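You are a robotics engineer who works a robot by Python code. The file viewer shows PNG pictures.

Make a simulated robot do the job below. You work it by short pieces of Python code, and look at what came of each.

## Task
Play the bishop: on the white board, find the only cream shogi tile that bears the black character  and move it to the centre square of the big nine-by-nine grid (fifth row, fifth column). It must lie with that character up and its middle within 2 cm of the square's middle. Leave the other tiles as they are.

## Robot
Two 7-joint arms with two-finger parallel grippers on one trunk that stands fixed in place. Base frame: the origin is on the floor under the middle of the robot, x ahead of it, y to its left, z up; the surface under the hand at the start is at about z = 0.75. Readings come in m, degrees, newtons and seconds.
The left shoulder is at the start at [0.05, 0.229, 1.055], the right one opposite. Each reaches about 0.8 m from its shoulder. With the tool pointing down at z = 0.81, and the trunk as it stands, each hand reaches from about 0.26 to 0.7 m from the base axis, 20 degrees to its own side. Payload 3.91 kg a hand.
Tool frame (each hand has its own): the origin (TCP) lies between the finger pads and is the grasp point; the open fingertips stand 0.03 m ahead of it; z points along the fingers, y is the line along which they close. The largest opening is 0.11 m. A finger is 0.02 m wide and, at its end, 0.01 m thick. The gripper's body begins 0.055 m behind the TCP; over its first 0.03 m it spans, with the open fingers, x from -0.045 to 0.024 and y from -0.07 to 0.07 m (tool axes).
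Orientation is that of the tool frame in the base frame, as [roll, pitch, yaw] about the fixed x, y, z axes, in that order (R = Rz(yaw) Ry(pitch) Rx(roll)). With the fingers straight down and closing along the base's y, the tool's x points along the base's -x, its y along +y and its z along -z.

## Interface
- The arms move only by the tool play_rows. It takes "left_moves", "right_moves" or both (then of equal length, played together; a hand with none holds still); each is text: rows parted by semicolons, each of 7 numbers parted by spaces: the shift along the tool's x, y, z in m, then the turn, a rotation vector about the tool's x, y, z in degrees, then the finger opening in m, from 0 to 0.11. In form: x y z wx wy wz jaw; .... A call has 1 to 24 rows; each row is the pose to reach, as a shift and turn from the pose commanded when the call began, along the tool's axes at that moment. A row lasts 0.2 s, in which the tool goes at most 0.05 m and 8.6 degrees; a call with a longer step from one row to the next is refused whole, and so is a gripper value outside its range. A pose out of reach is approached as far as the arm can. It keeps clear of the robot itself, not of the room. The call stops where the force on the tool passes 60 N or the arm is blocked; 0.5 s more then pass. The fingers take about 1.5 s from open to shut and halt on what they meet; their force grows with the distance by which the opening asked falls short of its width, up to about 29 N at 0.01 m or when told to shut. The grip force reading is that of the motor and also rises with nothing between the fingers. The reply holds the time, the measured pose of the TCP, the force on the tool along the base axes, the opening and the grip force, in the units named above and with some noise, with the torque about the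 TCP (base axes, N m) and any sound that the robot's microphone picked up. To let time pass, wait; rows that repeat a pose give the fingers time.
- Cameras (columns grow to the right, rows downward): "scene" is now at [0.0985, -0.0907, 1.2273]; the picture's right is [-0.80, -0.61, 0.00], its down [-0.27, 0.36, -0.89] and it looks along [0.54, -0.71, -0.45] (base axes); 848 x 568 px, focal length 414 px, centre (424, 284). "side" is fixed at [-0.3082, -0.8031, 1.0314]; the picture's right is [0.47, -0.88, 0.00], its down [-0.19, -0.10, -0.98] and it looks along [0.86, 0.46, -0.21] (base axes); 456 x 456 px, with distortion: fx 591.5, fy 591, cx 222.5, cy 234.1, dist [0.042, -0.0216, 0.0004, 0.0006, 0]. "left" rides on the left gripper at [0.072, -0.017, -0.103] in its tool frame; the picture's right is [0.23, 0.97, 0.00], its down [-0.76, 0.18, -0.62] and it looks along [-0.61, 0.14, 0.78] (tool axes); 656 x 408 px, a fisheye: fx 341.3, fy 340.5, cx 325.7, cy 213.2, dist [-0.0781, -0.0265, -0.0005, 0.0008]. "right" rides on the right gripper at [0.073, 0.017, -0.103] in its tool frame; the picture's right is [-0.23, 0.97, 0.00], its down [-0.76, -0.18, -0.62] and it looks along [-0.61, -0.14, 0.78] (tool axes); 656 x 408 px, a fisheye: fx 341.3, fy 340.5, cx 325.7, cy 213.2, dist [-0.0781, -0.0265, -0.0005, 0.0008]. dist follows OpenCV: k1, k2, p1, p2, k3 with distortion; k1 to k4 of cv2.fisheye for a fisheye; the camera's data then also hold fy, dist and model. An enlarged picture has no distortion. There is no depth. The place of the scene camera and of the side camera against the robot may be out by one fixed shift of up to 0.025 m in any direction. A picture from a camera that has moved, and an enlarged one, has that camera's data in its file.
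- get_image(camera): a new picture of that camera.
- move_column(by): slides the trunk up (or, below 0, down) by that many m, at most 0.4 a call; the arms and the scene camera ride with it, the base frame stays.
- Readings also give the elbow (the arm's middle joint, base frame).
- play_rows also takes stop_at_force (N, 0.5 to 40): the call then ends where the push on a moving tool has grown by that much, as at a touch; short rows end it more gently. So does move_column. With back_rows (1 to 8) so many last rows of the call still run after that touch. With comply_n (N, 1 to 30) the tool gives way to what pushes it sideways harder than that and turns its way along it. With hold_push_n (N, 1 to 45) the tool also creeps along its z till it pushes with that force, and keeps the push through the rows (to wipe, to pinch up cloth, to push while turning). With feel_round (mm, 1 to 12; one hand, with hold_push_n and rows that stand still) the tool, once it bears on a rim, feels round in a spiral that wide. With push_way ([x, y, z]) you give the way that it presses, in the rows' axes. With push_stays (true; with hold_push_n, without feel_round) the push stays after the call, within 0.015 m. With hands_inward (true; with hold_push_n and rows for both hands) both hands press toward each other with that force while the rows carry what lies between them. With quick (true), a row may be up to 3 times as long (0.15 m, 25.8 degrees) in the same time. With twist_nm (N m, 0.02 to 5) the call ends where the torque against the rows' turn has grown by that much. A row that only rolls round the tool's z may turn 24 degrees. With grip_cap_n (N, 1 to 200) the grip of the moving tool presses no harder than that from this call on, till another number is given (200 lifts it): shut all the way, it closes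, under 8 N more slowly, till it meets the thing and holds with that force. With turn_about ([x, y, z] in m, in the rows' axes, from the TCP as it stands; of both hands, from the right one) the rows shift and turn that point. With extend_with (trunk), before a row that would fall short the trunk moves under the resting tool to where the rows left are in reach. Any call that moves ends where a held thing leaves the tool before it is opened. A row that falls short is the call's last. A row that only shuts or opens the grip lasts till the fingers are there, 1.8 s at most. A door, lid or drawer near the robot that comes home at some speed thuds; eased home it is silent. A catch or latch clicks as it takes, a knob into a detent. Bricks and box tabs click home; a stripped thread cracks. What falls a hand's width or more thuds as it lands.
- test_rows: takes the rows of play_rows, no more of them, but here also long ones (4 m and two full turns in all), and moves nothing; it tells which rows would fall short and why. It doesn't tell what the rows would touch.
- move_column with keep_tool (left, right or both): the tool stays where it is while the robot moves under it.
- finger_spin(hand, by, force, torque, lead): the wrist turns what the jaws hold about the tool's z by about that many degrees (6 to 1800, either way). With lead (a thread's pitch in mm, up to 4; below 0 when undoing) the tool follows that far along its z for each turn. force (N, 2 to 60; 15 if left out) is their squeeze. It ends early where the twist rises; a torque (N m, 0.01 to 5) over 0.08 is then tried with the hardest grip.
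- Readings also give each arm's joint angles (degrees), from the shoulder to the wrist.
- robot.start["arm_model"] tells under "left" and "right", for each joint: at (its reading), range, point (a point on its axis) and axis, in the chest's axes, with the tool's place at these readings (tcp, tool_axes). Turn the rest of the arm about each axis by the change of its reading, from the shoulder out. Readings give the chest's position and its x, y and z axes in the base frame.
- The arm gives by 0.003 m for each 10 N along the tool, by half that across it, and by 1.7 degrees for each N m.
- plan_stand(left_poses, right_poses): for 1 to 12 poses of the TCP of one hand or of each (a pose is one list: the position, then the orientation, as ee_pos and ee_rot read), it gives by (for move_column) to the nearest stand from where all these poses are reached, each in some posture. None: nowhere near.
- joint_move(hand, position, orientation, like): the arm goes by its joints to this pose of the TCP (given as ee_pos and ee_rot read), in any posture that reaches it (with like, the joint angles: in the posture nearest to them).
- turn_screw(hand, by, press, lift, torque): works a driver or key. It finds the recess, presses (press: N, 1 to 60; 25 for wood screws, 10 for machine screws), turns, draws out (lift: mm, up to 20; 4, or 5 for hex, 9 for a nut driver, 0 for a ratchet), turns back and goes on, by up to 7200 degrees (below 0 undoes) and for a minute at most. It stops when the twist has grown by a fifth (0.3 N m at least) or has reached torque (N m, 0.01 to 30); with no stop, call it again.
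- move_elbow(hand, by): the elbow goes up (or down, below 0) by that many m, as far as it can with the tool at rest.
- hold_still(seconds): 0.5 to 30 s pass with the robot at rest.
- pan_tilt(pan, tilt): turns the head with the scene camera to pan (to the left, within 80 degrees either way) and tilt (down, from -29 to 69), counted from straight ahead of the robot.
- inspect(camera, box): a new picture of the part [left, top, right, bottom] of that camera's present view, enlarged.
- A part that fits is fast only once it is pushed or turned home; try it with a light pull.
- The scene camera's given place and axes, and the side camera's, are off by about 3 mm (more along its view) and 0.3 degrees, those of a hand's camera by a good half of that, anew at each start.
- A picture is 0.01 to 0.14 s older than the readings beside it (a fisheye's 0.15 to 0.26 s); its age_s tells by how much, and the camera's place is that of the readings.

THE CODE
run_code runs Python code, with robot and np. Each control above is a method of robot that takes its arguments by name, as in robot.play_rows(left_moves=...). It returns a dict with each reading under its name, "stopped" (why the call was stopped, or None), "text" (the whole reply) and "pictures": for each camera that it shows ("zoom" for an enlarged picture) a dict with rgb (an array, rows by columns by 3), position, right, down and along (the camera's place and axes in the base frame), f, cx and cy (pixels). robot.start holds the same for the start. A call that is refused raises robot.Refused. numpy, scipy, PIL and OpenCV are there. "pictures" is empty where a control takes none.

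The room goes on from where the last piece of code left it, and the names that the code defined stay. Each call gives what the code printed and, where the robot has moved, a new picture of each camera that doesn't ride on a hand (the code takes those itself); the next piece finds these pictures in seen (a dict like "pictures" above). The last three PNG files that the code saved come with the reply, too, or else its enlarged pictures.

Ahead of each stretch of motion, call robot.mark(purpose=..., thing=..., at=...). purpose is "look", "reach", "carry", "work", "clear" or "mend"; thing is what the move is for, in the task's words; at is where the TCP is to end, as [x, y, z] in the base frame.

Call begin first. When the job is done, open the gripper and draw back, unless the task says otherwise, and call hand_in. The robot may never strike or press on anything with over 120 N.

Request:
begin()

```text
The code runs in /workdir/runs/start0.
clock: 0.0
left_ee_pos: [0.4806, -0.0187, 1.0441]
left_ee_rot: [-180.0, 0.0, 180.0]
left_contact_force: [-0.2, -0.5, 0.1]
left_moment: [0.01, 0.02, 0.0]
left_finger_gap: 0.1102
left_gripper_force: 0.0
left_joint angles: [101.9, 3.9, -72.7, 68.1, -85.2, 111.1, -113.0]
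left_elbow: [0.353, 0.2312, 1.1248]
right_ee_pos: [0.2613, -0.404, 1.0248]
right_ee_rot: [-180.0, -0.1, 179.9]
right_contact_force: [-0.2, 0.3, 0.3]
right_moment: [-0.02, 0.03, 0.01]
right_finger_gap: 0.1101
right_gripper_force: 0.1
right_joint angles: [30.5, 130.1, -18.8, 125.1, 127.6, -84.3, 15.8]
right_elbow: [-0.0317, -0.4687, 1.2348]
trunk travel left (down, up): [-0.275, 0.228]
chest position: [0.0004, 0.0011, 1.055]
chest axes: [[1.0, 0.0002, 0.0], [-0.0002, 1.0, 0.0], [0.0, 0.0, 1.0]]
head pan, tilt: [-52.7, 26.5]
at 0 s; pictures: scene, side
```

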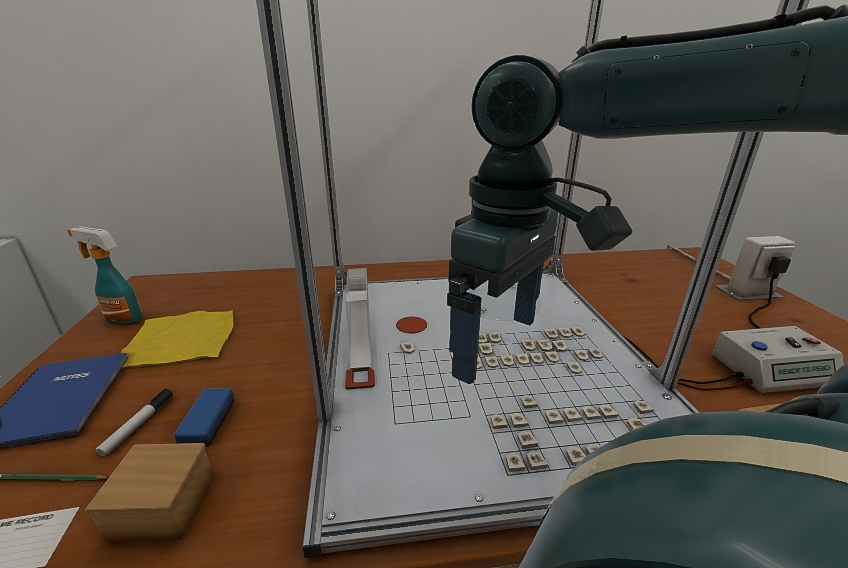

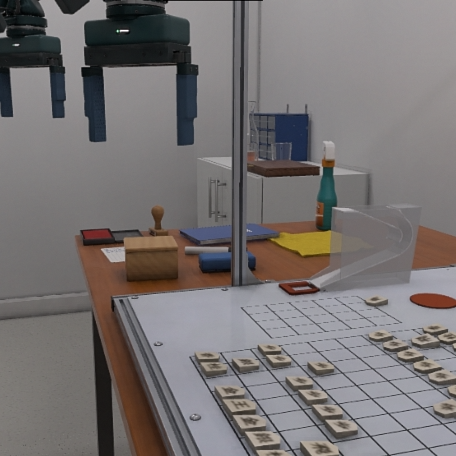

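```python
import json
print(robot.start.keys())
for k,v in robot.start['pictures'].items():
    print(k,{a:(b if a!='rgb' else b.shape) for a,b in v.items()})
print(robot.start['arm_model'])
from PIL import Image
r=robot.get_image(camera='right')
print(r['text'])
p=r['pictures']['right']; print({a:(b if a!='rgb' else b.shape) for a,b in p.items()})
Image.fromarray(p['rgb']).save('right0.png')
r=robot.inspect(camera='scene',box=[380,300,680,500])
p=r['pictures']['zoom']; print({a:(b if a!='rgb' else b.shape) for a,b in p.items()})
Image.fromarray(p['rgb']).save('z0.png')
r=robot.inspect(camera='side',box=[180,270,456,456])
p=r['pictures']['zoom']; print({a:(b if a!='rgb' else b.shape) for a,b in p.items()})
Image.fromarray(p['rgb']).save('z1.png')
```

```text
dict_keys(['stopped', 'text', 'clock', 'left_ee_pos', 'left_ee_rot', 'left_contact_force', 'left_moment', 'left_finger_gap', 'left_gripper_force', 'left_joint angles', 'left_elbow', 'right_ee_pos', 'right_ee_rot', 'right_contact_force', 'right_moment', 'right_finger_gap', 'right_gripper_force', 'right_joint angles', 'right_elbow', 'trunk travel left (down, up)', 'chest position', 'chest axes', 'head pan, tilt', 'pictures', 'arm_model'])
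scene {'position': array([ 0.0985, -0.0907,  1.2273]), 'right': array([-0.7951, -0.6064,  0.    ]), 'down': array([-0.271 ,  0.3554, -0.8946]), 'along': array([ 0.5425, -0.7113, -0.4469]), 'f': 414.3, 'cx': 424.0, 'cy': 284.0, 'age_s': 0.048, 'rgb': (568, 848, 3)}
right {'position': array([ 0.1868, -0.3883,  1.1271]), 'right': array([2.271e-01, 9.738e-01, 9.000e-04]), 'down': array([ 0.7602, -0.1778,  0.6248]), 'along': array([ 0.6086, -0.1413, -0.7808]), 'f': 341.3, 'cx': 325.7, 'cy': 213.2, 'fy': 340.5, 'dist': array([-0.0781, -0.0265, -0.0005,  0.0008]), 'model': 'fisheye', 'age_s': 0.21, 'rgb': (408, 656, 3)}
left {'position': array([ 0.4083, -0.0355,  1.1472]), 'right': array([-0.228 ,  0.9737, -0.    ]), 'down': array([0.7612, 0.1782, 0.6236]), 'along': array([ 0.6072,  0.1421, -0.7818]), 'f': 341.3, 'cx': 325.7, 'cy': 213.2, 'fy': 340.5, 'dist': array([-0.0781, -0.0265, -0.0005,  0.0008]), 'model': 'fisheye', 'age_s': 0.215, 'rgb': (408, 656, 3)}
side {'position': array([-0.3082, -0.8031,  1.0314]), 'right': array([ 0.4701, -0.8826,  0.    ]), 'down': array([-0.1881, -0.1002, -0.977 ]), 'along': array([ 0.8623,  0.4593, -0.2131]), 'f': 591.5, 'cx': 222.5, 'cy': 234.1, 'fy': 591.0, 'dist': array([ 0.042 , -0.0216,  0.0004,  0.0006,  0.    ]), 'model': 'radial', 'age_s': 0.052, 'rgb': (456, 456, 3)}
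{'left': {'at': [101.93, 3.86, -72.67, 68.12, -85.22, 111.08, -113.01], 'range': [[-66.0, 170.0], [-23.0, 147.0], [-147.0, 147.0], [2.0, 144.0], [-164.0, 164.0], [-115.0, 115.0], [-172.0, 172.0]], 'point': [[0.05, 0.1646, 0.0], [0.05, 0.229, 0.0], [0.1408, 0.2353, 0.0192], [0.3526, 0.2308, 0.07], [0.4058, 0.1567, 0.1061], [0.4802, -0.0185, 0.1795], [0.4802, -0.0185, 0.1245]], 'axis': [[0.0, -1.0, 0.0], [-0.2067, 0.0, 0.9784], [-0.9762, -0.0673, -0.2062], [0.2169, -0.2973, -0.9298], [-0.365, 0.8587, -0.3597], [0.9203, 0.3912, 0.0], [0.0, 0.0, 1.0]], 'slides': [False, False, False, False, False, False, False], 'tcp': [0.4802, -0.0185, -0.0105], 'tool_axes': [[-1.0, -0.0004, 0.0], [-0.0004, 1.0, 0.0], [0.0, 0.0, -1.0]]}, 'right': {'at': [30.53, 130.06, -18.81, 125.14, 127.64, -84.28, 15.78], 'range': [[-66.0, 170.0], [-23.0, 147.0], [-147.0, 147.0], [2.0, 144.0], [-164.0, 164.0], [-115.0, 115.0], [-172.0, 172.0]], 'point': [[0.05, -0.1646, 0.0], [0.05, -0.229, 0.0], [0.0196, -0.3002, 0.0515], [-0.0325, -0.4704, 0.1772], [0.0649, -0.4593, 0.1798], [0.2602, -0.4041, 0.1595], [0.2602, -0.4041, 0.1045]], 'axis': [[0.0, -1.0, 0.0], [-0.8613, 0.0, -0.5081], [-0.327, -0.7654, 0.5543], [-0.0904, 0.6092, 0.7879], [0.9574, 0.2709, -0.0996], [0.2723, -0.9622, 0.0001], [0.0001, 0.0, -1.0]], 'slides': [False, False, False, False, False, False, False], 'tcp': [0.2602, -0.4041, -0.0305], 'tool_axes': [[-1.0, -0.0002, -0.0001], [-0.0002, 1.0, 0.0], [0.0001, 0.0, -1.0]]}}
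taken
{'position': array([ 0.1868, -0.3883,  1.1271]), 'right': array([2.271e-01, 9.738e-01, 9.000e-04]), 'down': array([ 0.7602, -0.1778,  0.6248]), 'along': array([ 0.6086, -0.1413, -0.7808]), 'f': 341.3, 'cx': 325.7, 'cy': 213.2, 'fy': 340.5, 'dist': array([-0.0781, -0.0265, -0.0005,  0.0008]), 'model': 'fisheye', 'age_s': 0.21, 'rgb': (408, 656, 3)}
{'position': array([ 0.0985, -0.0907,  1.2273]), 'right': array([-0.7951, -0.6064,  0.    ]), 'down': array([-0.271 ,  0.3554, -0.8946]), 'along': array([ 0.5425, -0.7113, -0.4469]), 'f': 1171.1, 'cx': 124.4, 'cy': -43.9, 'age_s': 0.048, 'rgb': (568, 848, 3)}
{'position': array([-0.3082, -0.8031,  1.0314]), 'right': array([ 0.4701, -0.8826,  0.    ]), 'down': array([-0.1881, -0.1002, -0.977 ]), 'along': array([ 0.8623,  0.4593, -0.2131]), 'f': 983.0, 'cx': 70.5, 'cy': 68.8, 'age_s': 0.052, 'rgb': (456, 456, 3)}
at 0 s; pictures: right0.png, z0.png, z1.png
```

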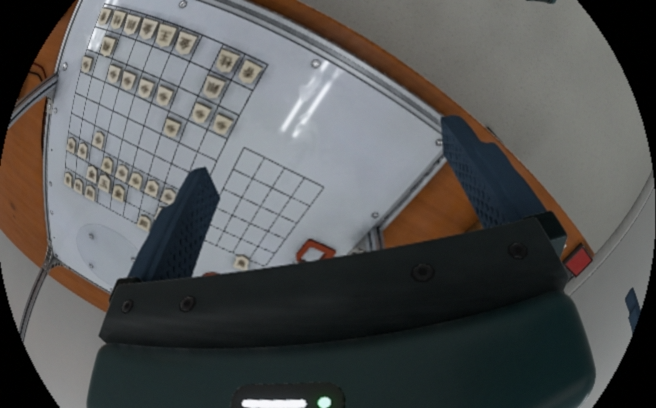

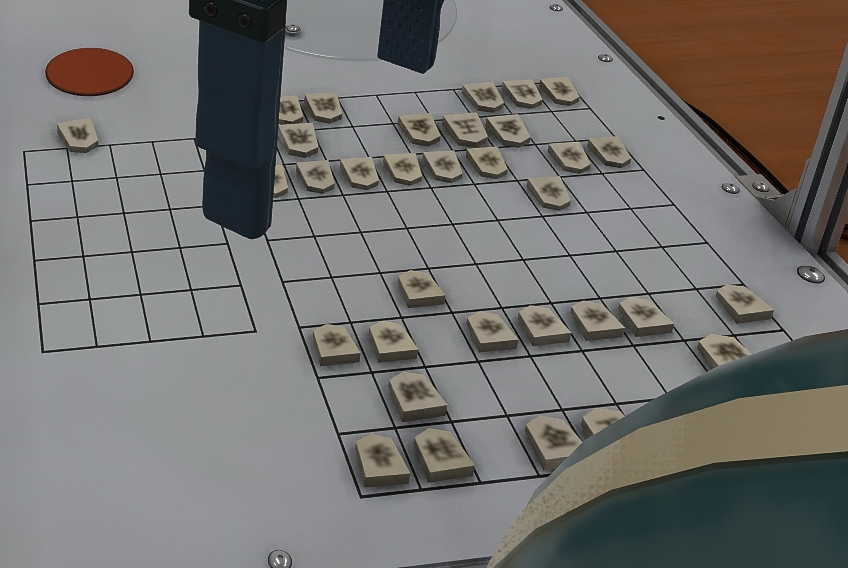

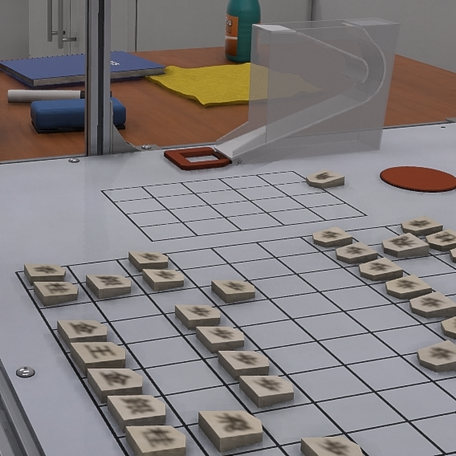

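```python
def zoom(cam,box,name):
    r=robot.inspect(camera=cam,box=box)
    p=r['pictures']['zoom']
    Image.fromarray(p['rgb']).save(name)
    return p
za=zoom('scene',[385,332,430,362],'za.png')
zb=zoom('scene',[470,320,615,380],'zb.png')
zc=zoom('right',[60,0,270,150],'zc.png')
```

```text
at 0 s; pictures: za.png, zb.png, zc.png
```

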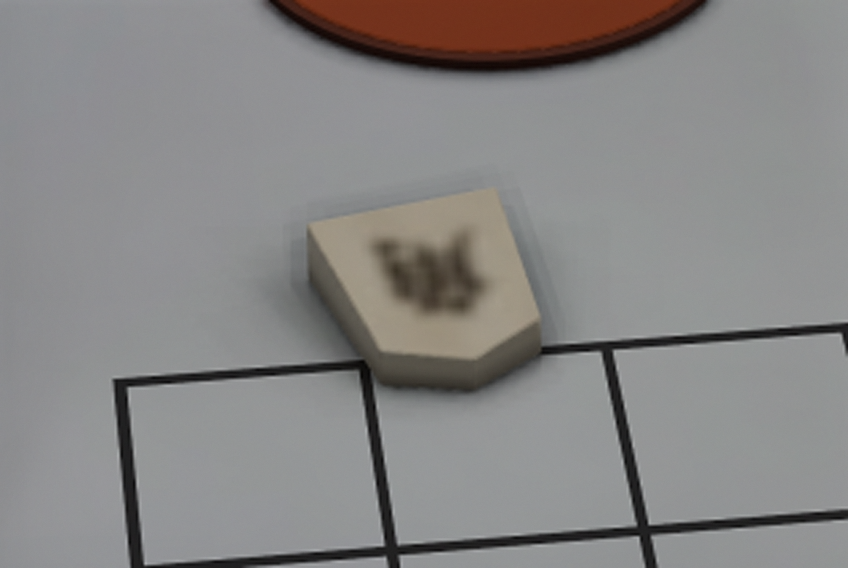

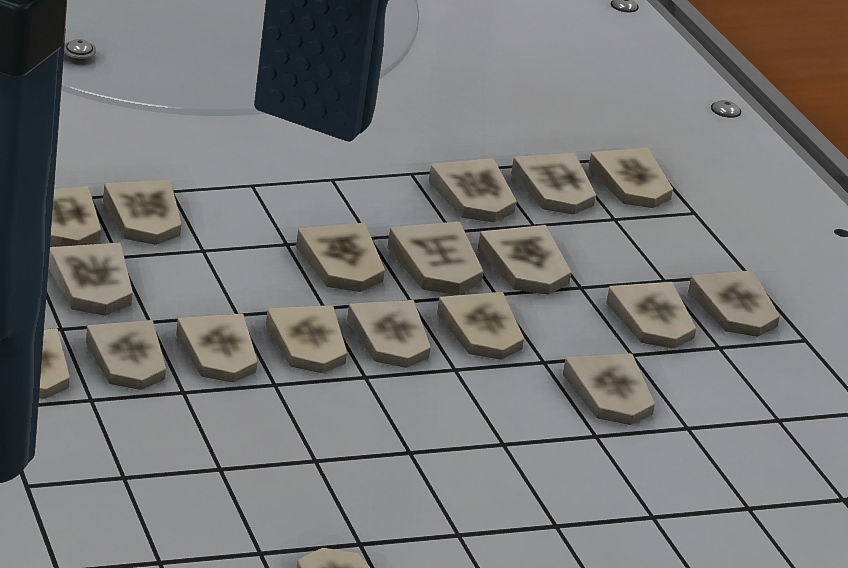

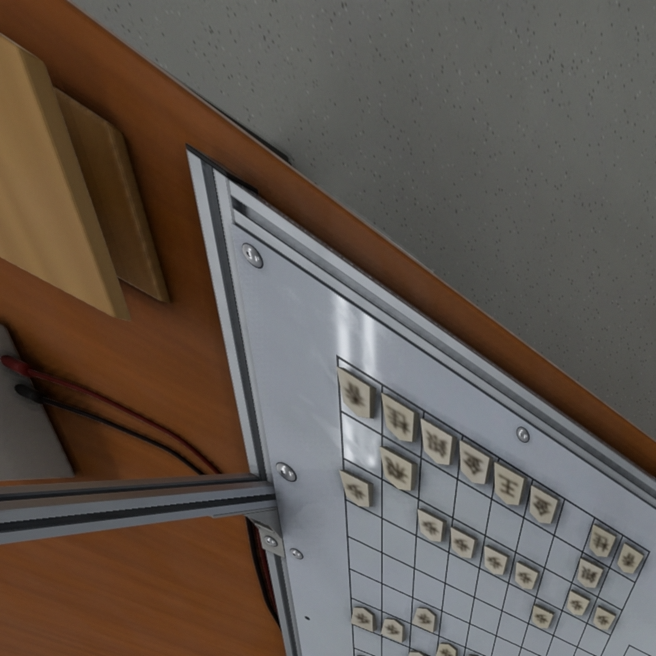

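```python
import cv2
def ray(p,u,v):
    if p.get('model')=='fisheye':
        K=np.array([[p['f'],0,p['cx']],[0,p['fy'],p['cy']],[0,0,1]])
        x,y=cv2.fisheye.undistortPoints(np.array([[[u,v]]],float),K,np.array(p['dist']))[0,0]
    elif p.get('model')=='radial':
        K=np.array([[p['f'],0,p['cx']],[0,p['fy'],p['cy']],[0,0,1]])
        x,y=cv2.undistortPoints(np.array([[[u,v]]],float),K,np.array(p['dist']))[0,0]
    else:
        x=(u-p['cx'])/p['f'];y=(v-p['cy'])/p['f']
    d=p['along']+x*p['right']+y*p['down']
    return np.array(p['position']),d/np.linalg.norm(d)
def hit(p,u,v,z):
    o,d=ray(p,u,v); return o+d*(z-o[2])/d[2]
def proj(p,P):
    P=np.asarray(P,float); q=P-p['position']
    x=q@p['right'];y=q@p['down'];z=q@p['along']
    if p.get('model')=='fisheye':
        r=np.hypot(x,y);th=np.arctan2(r,z);k=p['dist']
        td=th*(1+k[0]*th**2+k[1]*th**4+k[2]*th**6+k[3]*th**8)
        return np.stack([p['cx']+p['f']*td*x/r,p['cy']+p['fy']*td*y/r],-1)
    x=x/z;y=y/z
    if p.get('model')=='radial':
        k=p['dist'];r2=x*x+y*y;s=1+k[0]*r2+k[1]*r2*r2
        return np.stack([p['cx']+p['f']*x*s,p['cy']+p['fy']*y*s],-1)
    return np.stack([p['cx']+p['f']*x,p['cy']+p['f']*y],-1)
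def tri(obs):
    A=np.zeros((3,3));b=np.zeros(3);L=[]
    for p,u,v in obs:
        o,d=ray(p,u,v);M=np.eye(3)-np.outer(d,d);A+=M;b+=M@o;L.append((o,M))
    X=np.linalg.solve(A,b)
    return X,[round(float(np.linalg.norm(M@(X-o))),4) for o,M in L]
def top(p,x0,x1,y0,y1,z,res=0.0005):
    # picture up = +x, picture left = +y
    xs=np.arange(x1,x0,-res);ys=np.arange(y1,y0,-res)
    X,Y=np.meshgrid(xs,ys,indexing='ij')
    uv=proj(p,np.stack([X,Y,np.full_like(X,z)],-1)).astype(np.float32)
    return cv2.remap(p['rgb'],uv[...,0],uv[...,1],cv2.INTER_CUBIC)
S=robot.start['pictures']
ims=[top(S[c],0.0,0.75,-0.95,-0.25,0.77,0.001) for c in ['scene','right','side']]
Image.fromarray(np.hstack(ims)).save('top.png')
zd=zoom('right',[215,240,270,285],'zd.png')
ze=zoom('side',[350,280,400,320],'ze.png')
```

```text
at 0 s; pictures: zd.png, ze.png
```

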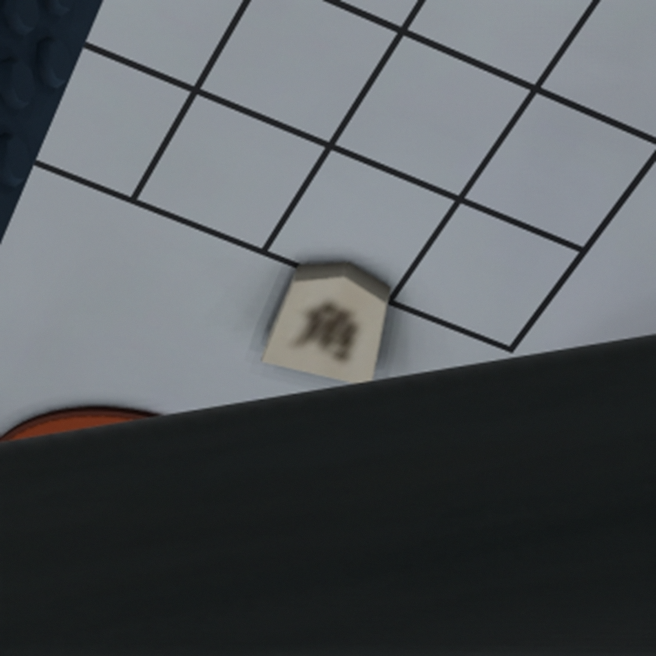

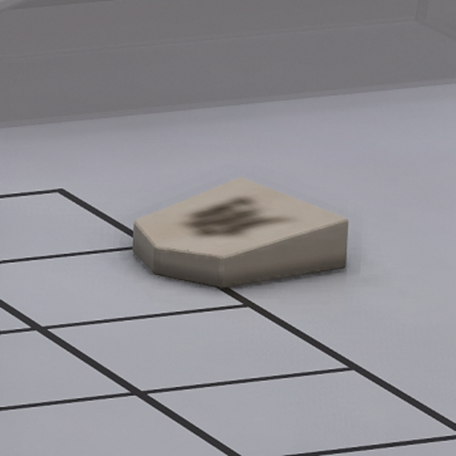

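View /workdir/runs/start0/top.png

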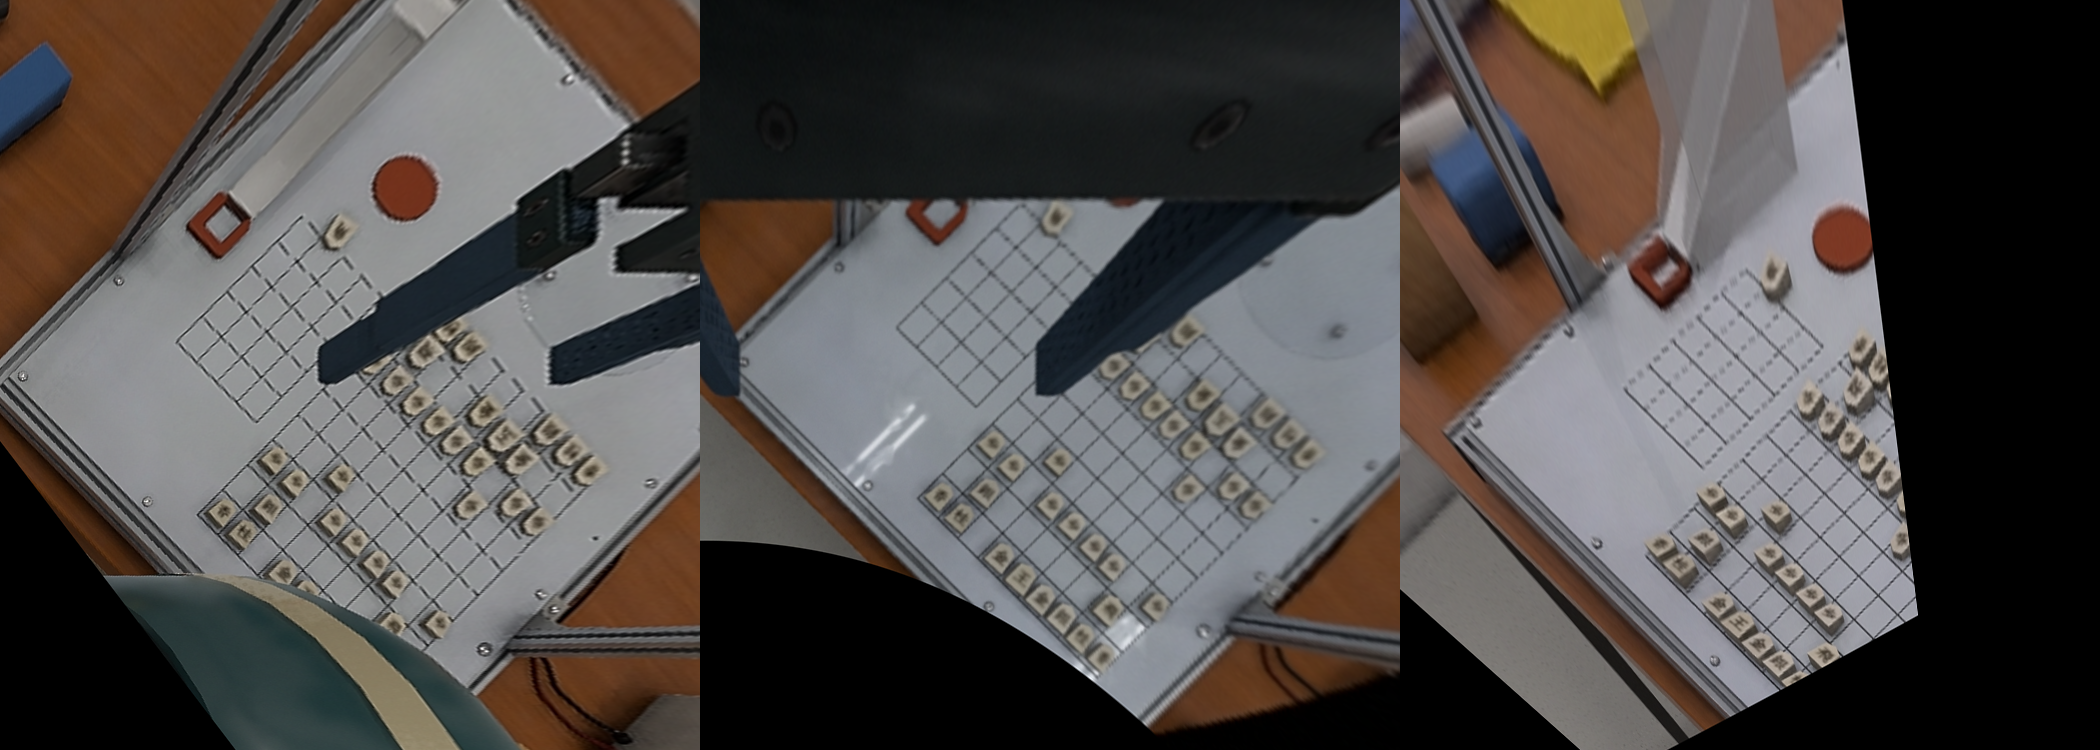

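```python
r=robot.get_image(camera='left'); L0=r['pictures']['left']
Image.fromarray(L0['rgb']).save('left0.png')
zf=zoom('left',[0,40,200,240],'zf.png')
zg=zoom('right',[60,100,230,240],'zg.png')
```

```text
at 0 s; pictures: left0.png, zf.png, zg.png
```

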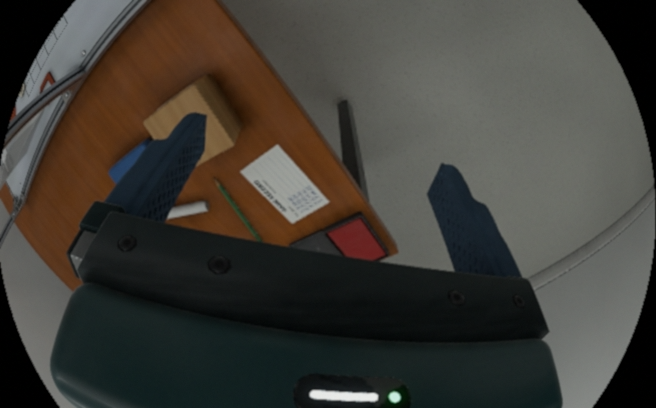

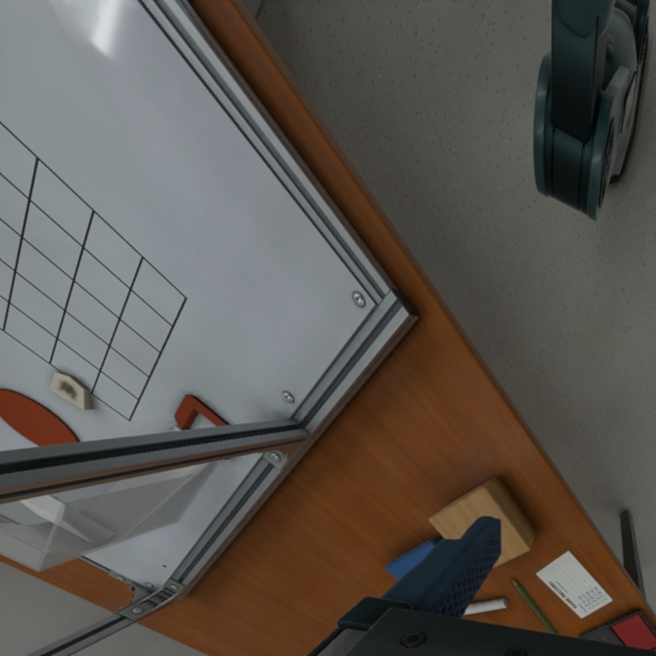

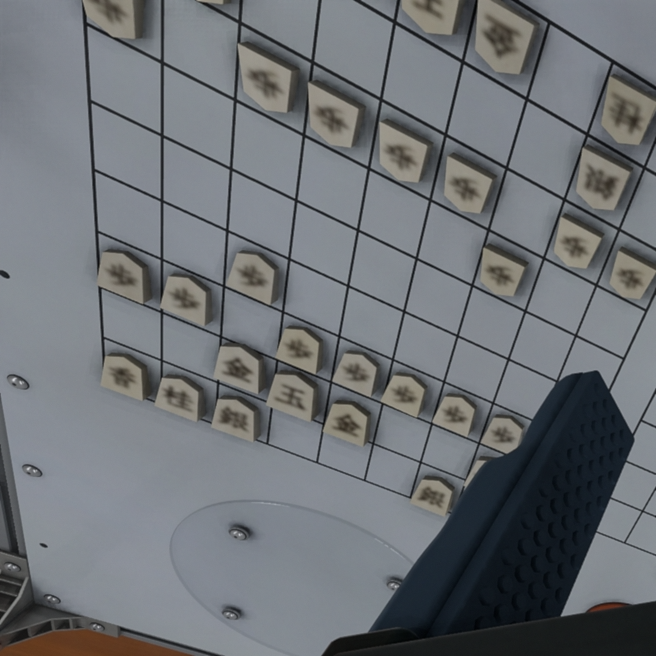

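```python
zh=zoom('left',[10,30,80,100],'zh.png')
zi=zoom('right',[195,135,335,275],'zi.png')
zj=zoom('scene',[365,330,515,430],'zj.png')
for z in (zh,zi,zj): print({a:(b if a!='rgb' else b.shape) for a,b in z.items()})
```

```text
{'position': array([ 0.4083, -0.0355,  1.1472]), 'right': array([-0.228 ,  0.9737, -0.    ]), 'down': array([0.7612, 0.1782, 0.6236]), 'along': array([ 0.6072,  0.1421, -0.7818]), 'f': 394.3, 'cx': 845.4, 'cy': 845.4, 'age_s': 0.215, 'rgb': (656, 656, 3)}
{'position': array([ 0.1868, -0.3883,  1.1271]), 'right': array([2.271e-01, 9.738e-01, 9.000e-04]), 'down': array([ 0.7602, -0.1778,  0.6248]), 'along': array([ 0.6086, -0.1413, -0.7808]), 'f': 1465.4, 'cx': 614.6, 'cy': 367.7, 'age_s': 0.21, 'rgb': (656, 656, 3)}
{'position': array([ 0.0985, -0.0907,  1.2273]), 'right': array([-0.7951, -0.6064,  0.    ]), 'down': array([-0.271 ,  0.3554, -0.8946]), 'along': array([ 0.5425, -0.7113, -0.4469]), 'f': 2342.3, 'cx': 333.5, 'cy': -258.7, 'age_s': 0.048, 'rgb': (568, 848, 3)}
at 0 s; pictures: zh.png, zi.png, zj.png
```

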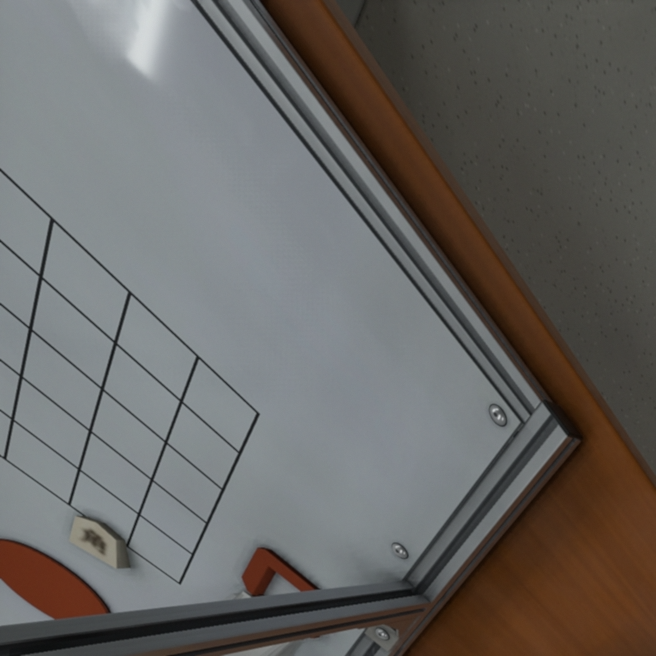

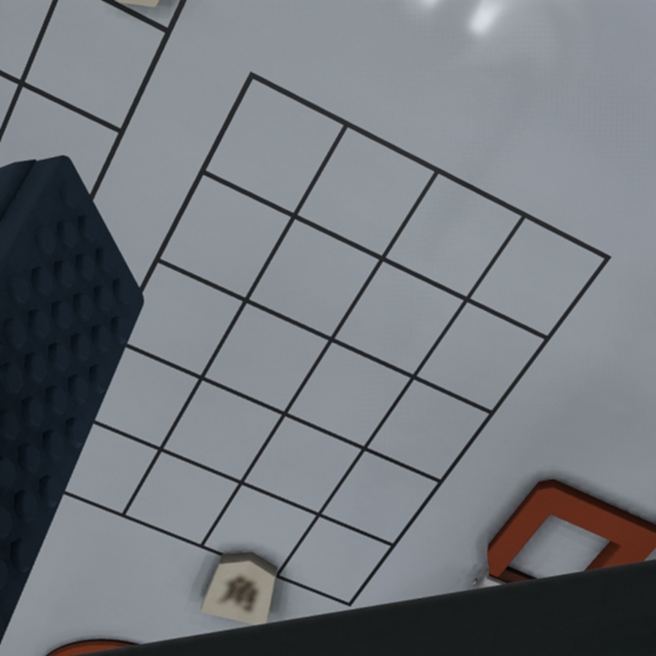

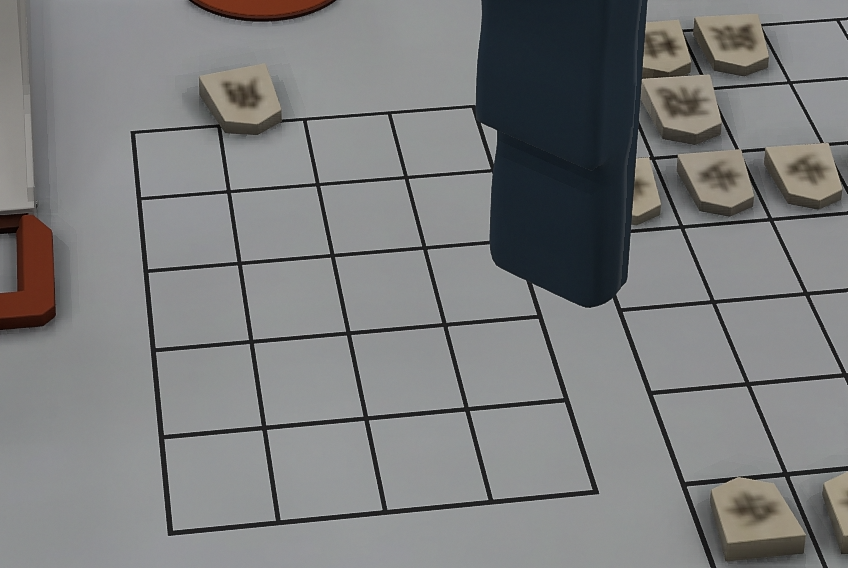

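```python
sc={(0,0):(170,533),(0,4):(597,492),(5,0):(132,132),(5,4):(475,106),(0,1):(279,522),(0,2):(386,512),(0,3):(492,502),(5,2):(305,120),(5,3):(390,113)}
ri={(0,0):(609,258),(0,4):(252,74),(5,0):(351,603),(0,1):(524,215),(0,2):(437,171),(0,3):(346,124),(5,2):(203,544),(5,3):(124,514)}
le={(0,0):(259,413),(5,0):(181,583),(0,1):(198,357),(0,2):(129,293),(0,3):(52,219),(5,2):(70,504),(5,3):(6,458)}
for k in le:
    X,e=tri([(zi,*ri[k]),(zh,*le[k])]);X2,e2=tri([(zi,*ri[k]),(zj,*sc[k])])
    print(k,X.round(4),e,X2.round(4),e2)
zk=zoom('scene',[430,270,560,390],'zk.png')
zl=zoom('side',[60,50,210,160],'zl.png')
for z in (zk,zl): print({a:(b if a!='rgb' else b.shape) for a,b in z.items()})
```

```text
(0, 0) [ 0.4397 -0.4484  0.7453] [0.0012, 0.0012] [ 0.4351 -0.4491  0.7416] [0.0069, 0.0069]
(5, 0) [ 0.5724 -0.581   0.7449] [0.0013, 0.0013] [ 0.5608 -0.577   0.7492] [0.0063, 0.0063]
(0, 1) [ 0.4189 -0.4705  0.7449] [0.0008, 0.0008] [ 0.4142 -0.4714  0.7404] [0.0069, 0.0069]
(0, 2) [ 0.3978 -0.4919  0.7451] [0.0006, 0.0006] [ 0.3935 -0.4934  0.7392] [0.0071, 0.0071]
(0, 3) [ 0.3763 -0.5131  0.7449] [0.0008, 0.0008] [ 0.3726 -0.5155  0.7378] [0.0072, 0.0072]
(5, 2) [ 0.5298 -0.6234  0.7451] [0.0011, 0.0011] [ 0.5179 -0.6182  0.7497] [0.0068, 0.0068]
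(5, 3) [ 0.5087 -0.645   0.7449] [0.0014, 0.0014] [ 0.4973 -0.6397  0.7494] [0.007, 0.007]
{'position': array([ 0.0985, -0.0907,  1.2273]), 'right': array([-0.7951, -0.6064,  0.    ]), 'down': array([-0.271 ,  0.3554, -0.8946]), 'along': array([ 0.5425, -0.7113, -0.4469]), 'f': 1961.1, 'cx': 87.9, 'cy': 66.3, 'age_s': 0.048, 'rgb': (568, 848, 3)}
{'position': array([-0.3082, -0.8031,  1.0314]), 'right': array([ 0.4701, -0.8826,  0.    ]), 'down': array([-0.1881, -0.1002, -0.977 ]), 'along': array([ 0.8623,  0.4593, -0.2131]), 'f': 1803.8, 'cx': 494.0, 'cy': 620.6, 'age_s': 0.052, 'rgb': (456, 456, 3)}
at 0 s; pictures: zk.png, zl.png
```

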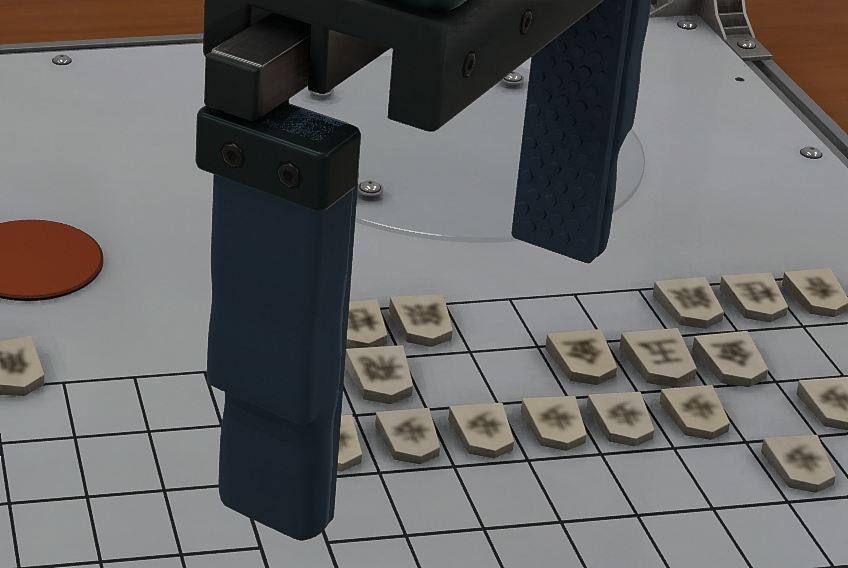

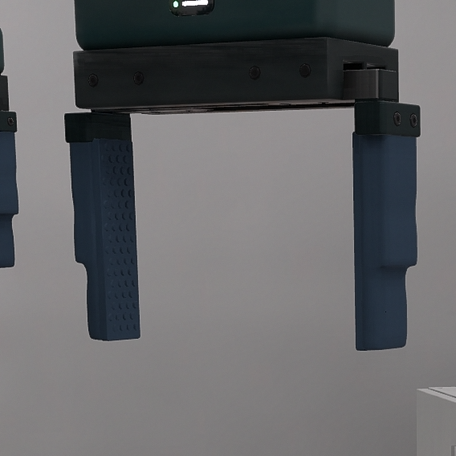

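```python
from scipy.optimize import least_squares
from scipy.spatial.transform import Rotation as Rot
ZB=0.745
G={k:hit(zi,*ri[k],ZB) for k in ri}
# fit the small grid
def gp(x,k):
    a=x[2];u=np.array([np.cos(a),np.sin(a),0]);v=np.array([np.sin(a),-np.cos(a),0])
    return np.array([x[0],x[1],ZB])+u*k[0]*x[3]+v*k[1]*x[4]
f=least_squares(lambda x:np.concatenate([gp(x,k)-G[k] for k in G]),[0.44,-0.45,-0.78,0.0375,0.03]);gx=f.x
print(gx,np.degrees(gx[2]),np.abs(f.fun).max())
def shifted(p,s):
    q=dict(p);q['position']=p['position']+s[:3]
    if len(s)>3:
        R=Rot.from_rotvec(s[3:6]).as_matrix()
        for a in('right','down','along'):q[a]=R@p[a]
    return q
f=least_squares(lambda s:np.concatenate([proj(shifted(zj,s),gp(gx,k))-sc[k] for k in sc]),np.zeros(3));ss=f.x
print('scene shift',ss,np.abs(f.fun).max())
# side
sd={(5,0):(62,190),(5,2):(248,305),(5,3):(353,369),(4,2):(139,393),(4,1):(39,328)}
for k in sd: print(k,proj(ze,gp(gx,k)).round(0))
zaS=shifted(za,ss)
T={}
for n,a,b in [('baseA',(496,188),(263,360)),('shA',(539,320),(296,279)),('tip',(476,359),(345,276)),('shB',(381,351),(387,301)),('baseB',(308,224),(372,384))]:
    X,e=tri([(zaS,*a),(zd,*b)]);T[n]=X
    print(n,X.round(4),e,hit(zaS,*a,0.753).round(4),hit(zd,*b,0.753).round(4))
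for n,a in [('shB',(383,386)),('tip',(474,390)),('shA',(541,352))]: print('bottom',n,hit(zaS,*a,ZB).round(4))
Sc=shifted(S['scene'],ss)
for n,a in [('postNL',(326,420)),('postNR',(668,388)),('postFL',(341,290)),('postFR',(555,275))]: print(n,hit(Sc,*a,ZB).round(3))
ims=[top(c,0.05,0.75,-1.05,-0.3,ZB,0.0008) for c in [Sc,S['right']]]
Image.fromarray(np.hstack(ims)).save('top.png')
zm=zoom('side',[190,0,300,110],'zm.png')
Image.open('top.png').save('top2.png')
```

```text
[ 0.44098018 -0.44930742 -0.78380289  0.03756825  0.03019359] -44.90859780435571 0.0003977083292830974
scene shift [ 0.01426204 -0.00231118  0.00413439] 2.102430663541327
(5, 0) [125. 164.]
(5, 2) [320. 276.]
(5, 3) [427. 338.]
(4, 2) [110. 299.]
(4, 1) [ 15. 240.]
baseA [ 0.5559 -0.6337  0.7537] [0.0003, 0.0003] [ 0.5562 -0.6343  0.753 ] [ 0.557  -0.6344  0.753 ]
shA [ 0.5369 -0.6187  0.7499] [0.0001, 0.0001] [ 0.5341 -0.6153  0.753 ] [ 0.5342 -0.6169  0.753 ]
tip [ 0.5381 -0.6077  0.7501] [0.0003, 0.0003] [ 0.5352 -0.6044  0.753 ] [ 0.5358 -0.6061  0.753 ]
shB [ 0.5481 -0.6017  0.75  ] [0.0, 0.0] [ 0.5455 -0.5986  0.753 ] [ 0.5453 -0.6001  0.753 ]
baseB [ 0.5692 -0.6128  0.7539] [0.0001, 0.0001] [ 0.57   -0.6138  0.753 ] [ 0.5702 -0.6134  0.753 ]
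bottom shB [ 0.5478 -0.6016  0.745 ]
bottom tip [ 0.5384 -0.6078  0.745 ]
bottom shA [ 0.5368 -0.6189  0.745 ]
postNL [ 0.534 -0.389  0.745]
postNR [ 0.117 -0.802  0.745]
postFL [ 0.851 -0.711  0.745]
postFR [ 0.451 -1.129  0.745]
at 0 s; pictures: top.png, zm.png, top2.png
```

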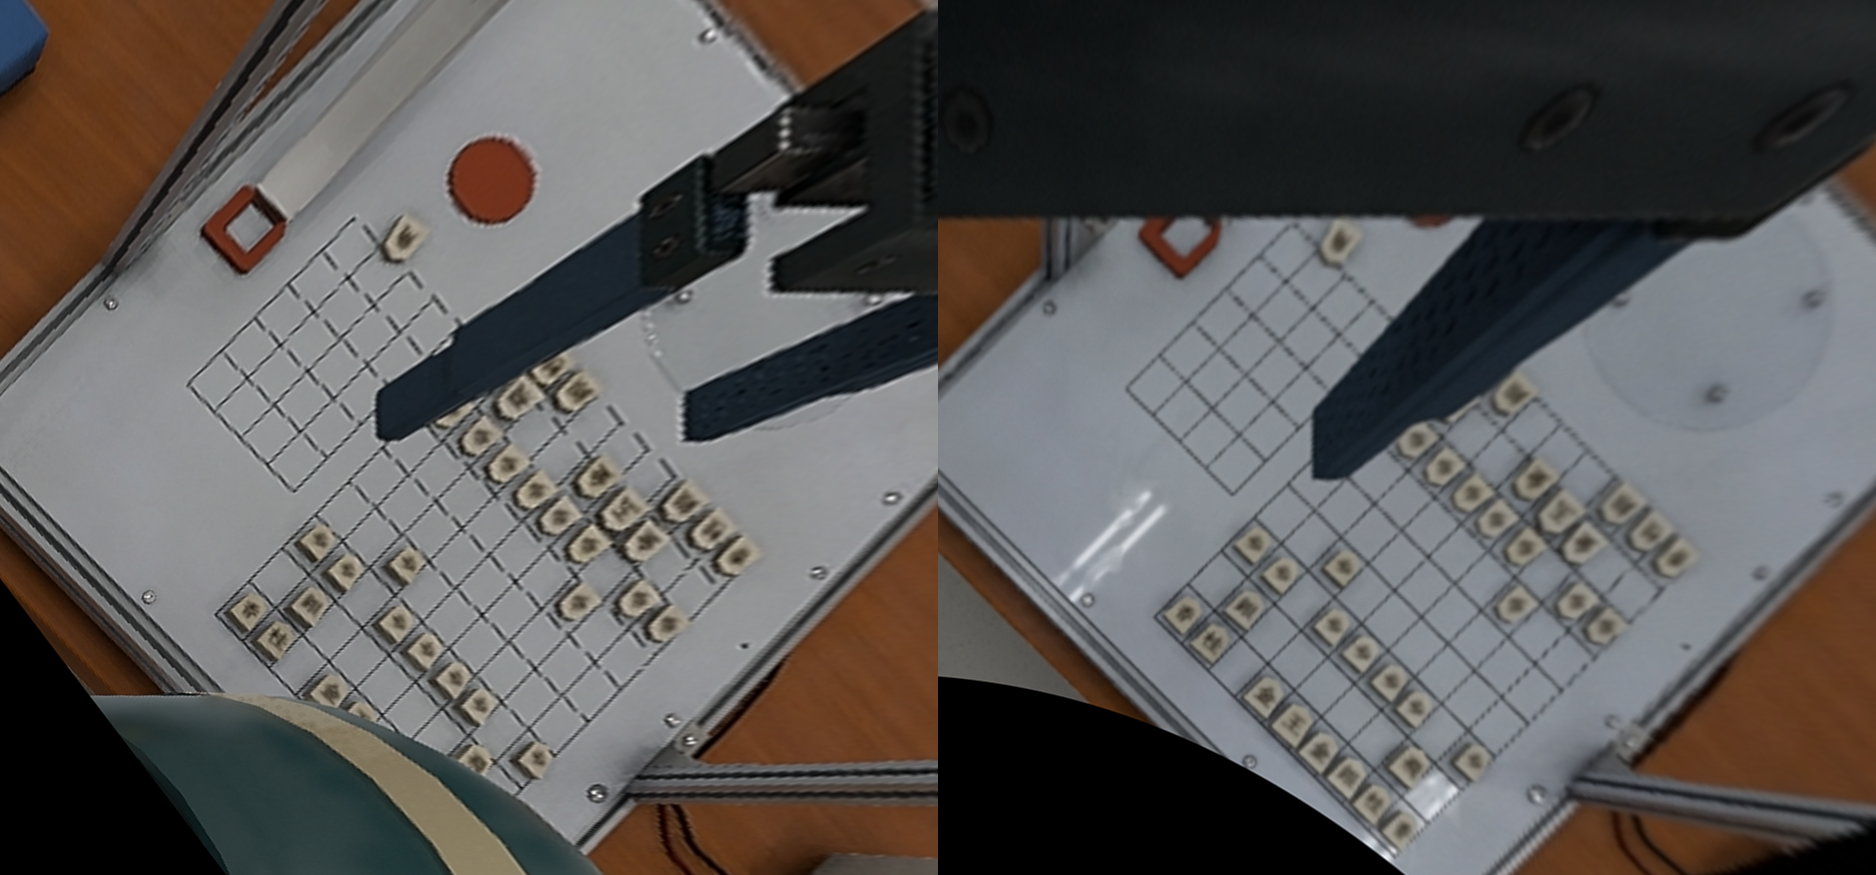

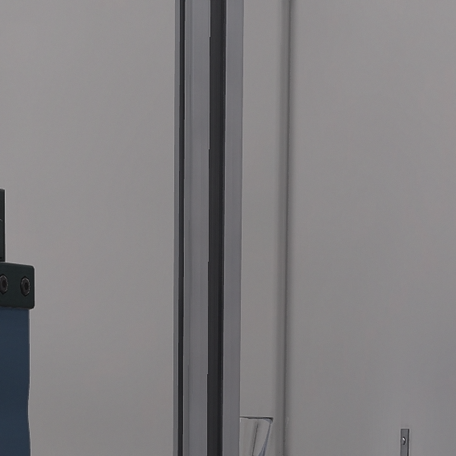

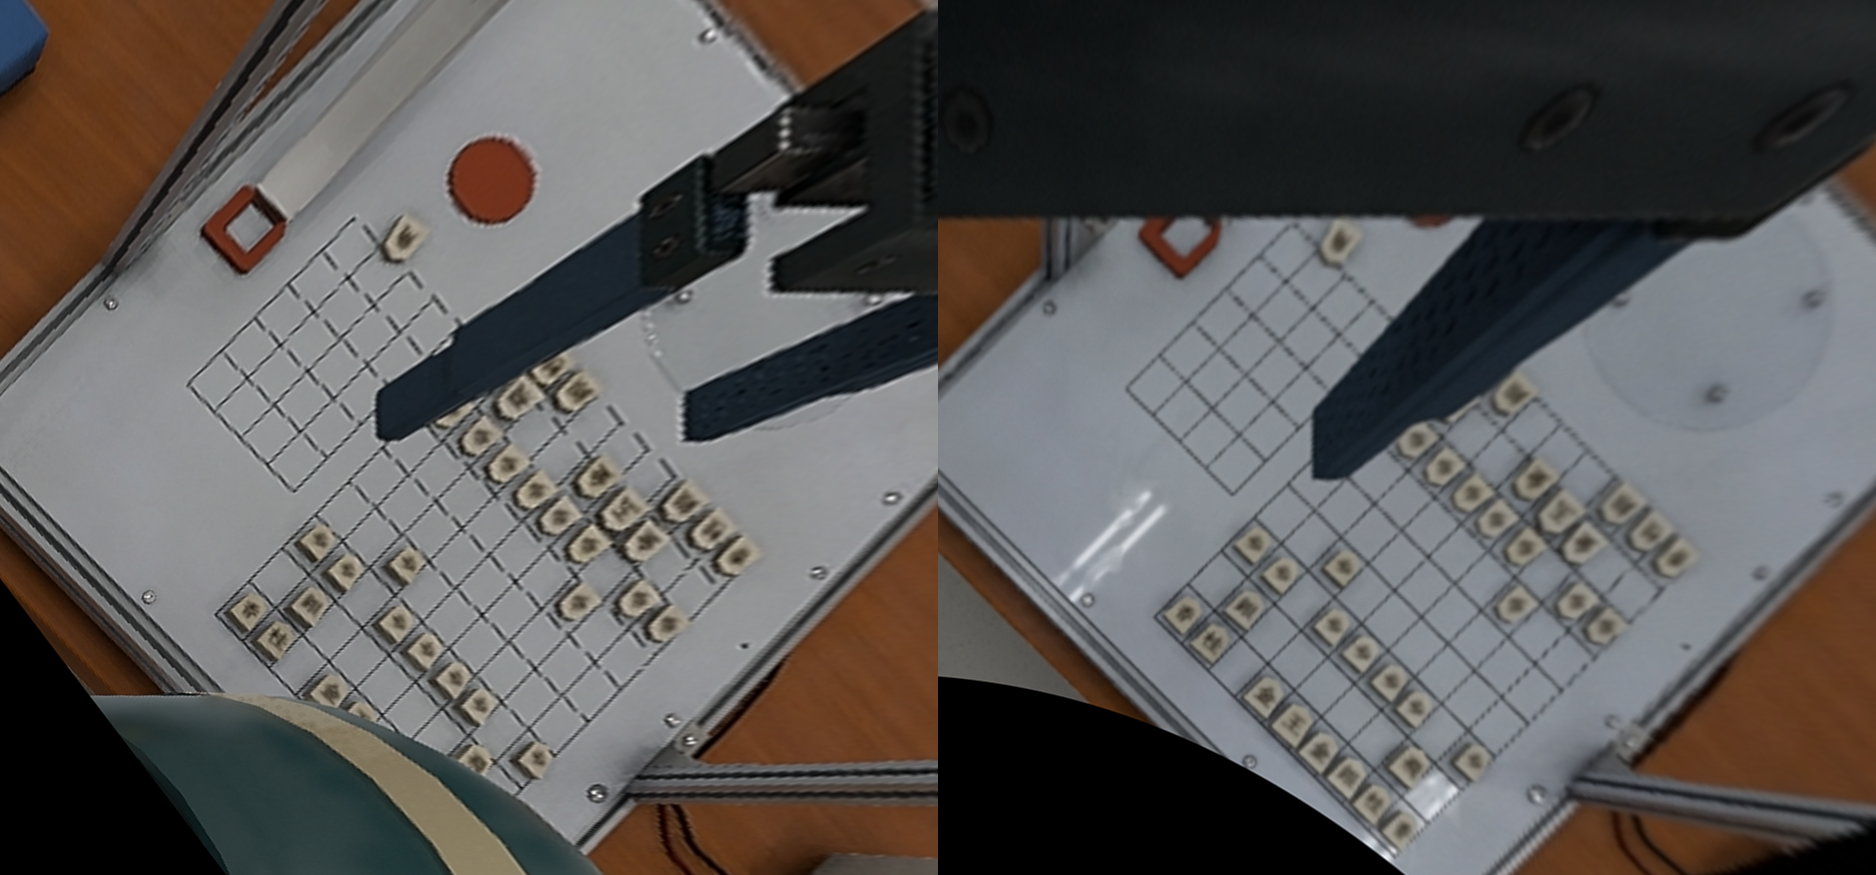

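```python
z0=zoom('scene',[380,300,680,500],'z0.png'); z0S=shifted(z0,ss)
c00=hit(z0S,361,496,ZB); print('near-left corner',c00)
u=np.array([np.cos(gx[2]),np.sin(gx[2]),0]);v=np.array([np.sin(gx[2]),-np.cos(gx[2]),0])
C=c00+4.5*gx[3]*u+4.5*gx[4]*v; print('centre',C)
for nm,p in (('chkS',z0S),('chkR',zg)):
    im=p['rgb'].copy()
    for i in range(10):
        for j in range(10):
            q=proj(p,c00+i*gx[3]*u+j*gx[4]*v); cv2.circle(im,tuple(int(round(t)) for t in q),2,(255,0,0),-1)
    q=proj(p,C); cv2.circle(im,tuple(int(round(t)) for t in q),5,(0,200,0),-1)
    Image.fromarray(im).save(nm+'.png')
def Rtool(az,tilt):
    # az: outward heading (deg), tilt: fingers lean outward (deg)
    R0=np.array([[-1,0,0],[0,1,0],[0,0,-1.]])
    return Rot.from_euler('z',az,degrees=True).as_matrix()@Rot.from_euler('y',-tilt,degrees=True).as_matrix()@R0
def eul(R): return Rot.from_matrix(R).as_euler('xyz',degrees=True)
def rows(p0,R0,poses):
    out=[]
    for p,R,j in poses:
        d=R0.T@(np.array(p)-p0);w=Rot.from_matrix(R0.T@R).as_rotvec(degrees=True)
        out.append(' '.join('%.5f'%t for t in [*d,*w,j]))
    return '; '.join(out)
p0=np.array(robot.start['right_ee_pos']);R0=Rot.from_euler('xyz',robot.start['right_ee_rot'],degrees=True).as_matrix()
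tip0=np.array([0.554,-0.618,ZB+0.002])
for t in (0,5,10,15,20,25):
    R=Rtool(-32.5,t);p=tip0-0.03*R[:,2]
    r=robot.plan_stand(right_poses=[[*p,*eul(R)]])
    r2=robot.test_rows(right_moves=rows(p0,R0,[(p+[0,0,0.06],R,0.05),(p,R,0.05)]))
    print(t,R[:,2].round(2),r['text'],'|',r2['text'])
```

```text
near-left corner [ 0.25819955 -0.47225459  0.745     ]
centre [ 0.28200951 -0.68783373  0.745     ]
0 [ 0.  0. -1.] by: None | right hand would fall short: row 1, 2 (row 1: the arm is stretched; short by 0.028 m and 2.0 degrees; no clear posture reaches the last pose from here; it does with the tool turned by [-16.0, -25.0, 0.0] degrees about the base axes; with extend_with the robot looks for a place from which the rows are in reach)
5 [ 0.07 -0.05 -1.  ] by: None | right hand would fall short: row 1, 2 (row 1: joint 4 at its end (1 is at the shoulder); short by 0.007 m and 1.0 degrees; no clear posture reaches the last pose from here; it does with the tool turned by [-16.0, -25.0, 0.0] degrees about the base axes; with extend_with the robot looks for a place from which the rows are in reach)
10 [ 0.15 -0.09 -0.98] by: None | every row is in reach
15 [ 0.22 -0.14 -0.97] by: -0.1 | every row is in reach
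20 [ 0.29 -0.18 -0.94] by: -0.1 | every row is in reach
25 [ 0.36 -0.23 -0.91] by: -0.1 | every row is in reach
at 0 s; pictures: scene, side, z0.png, chkS.png, chkR.png
```

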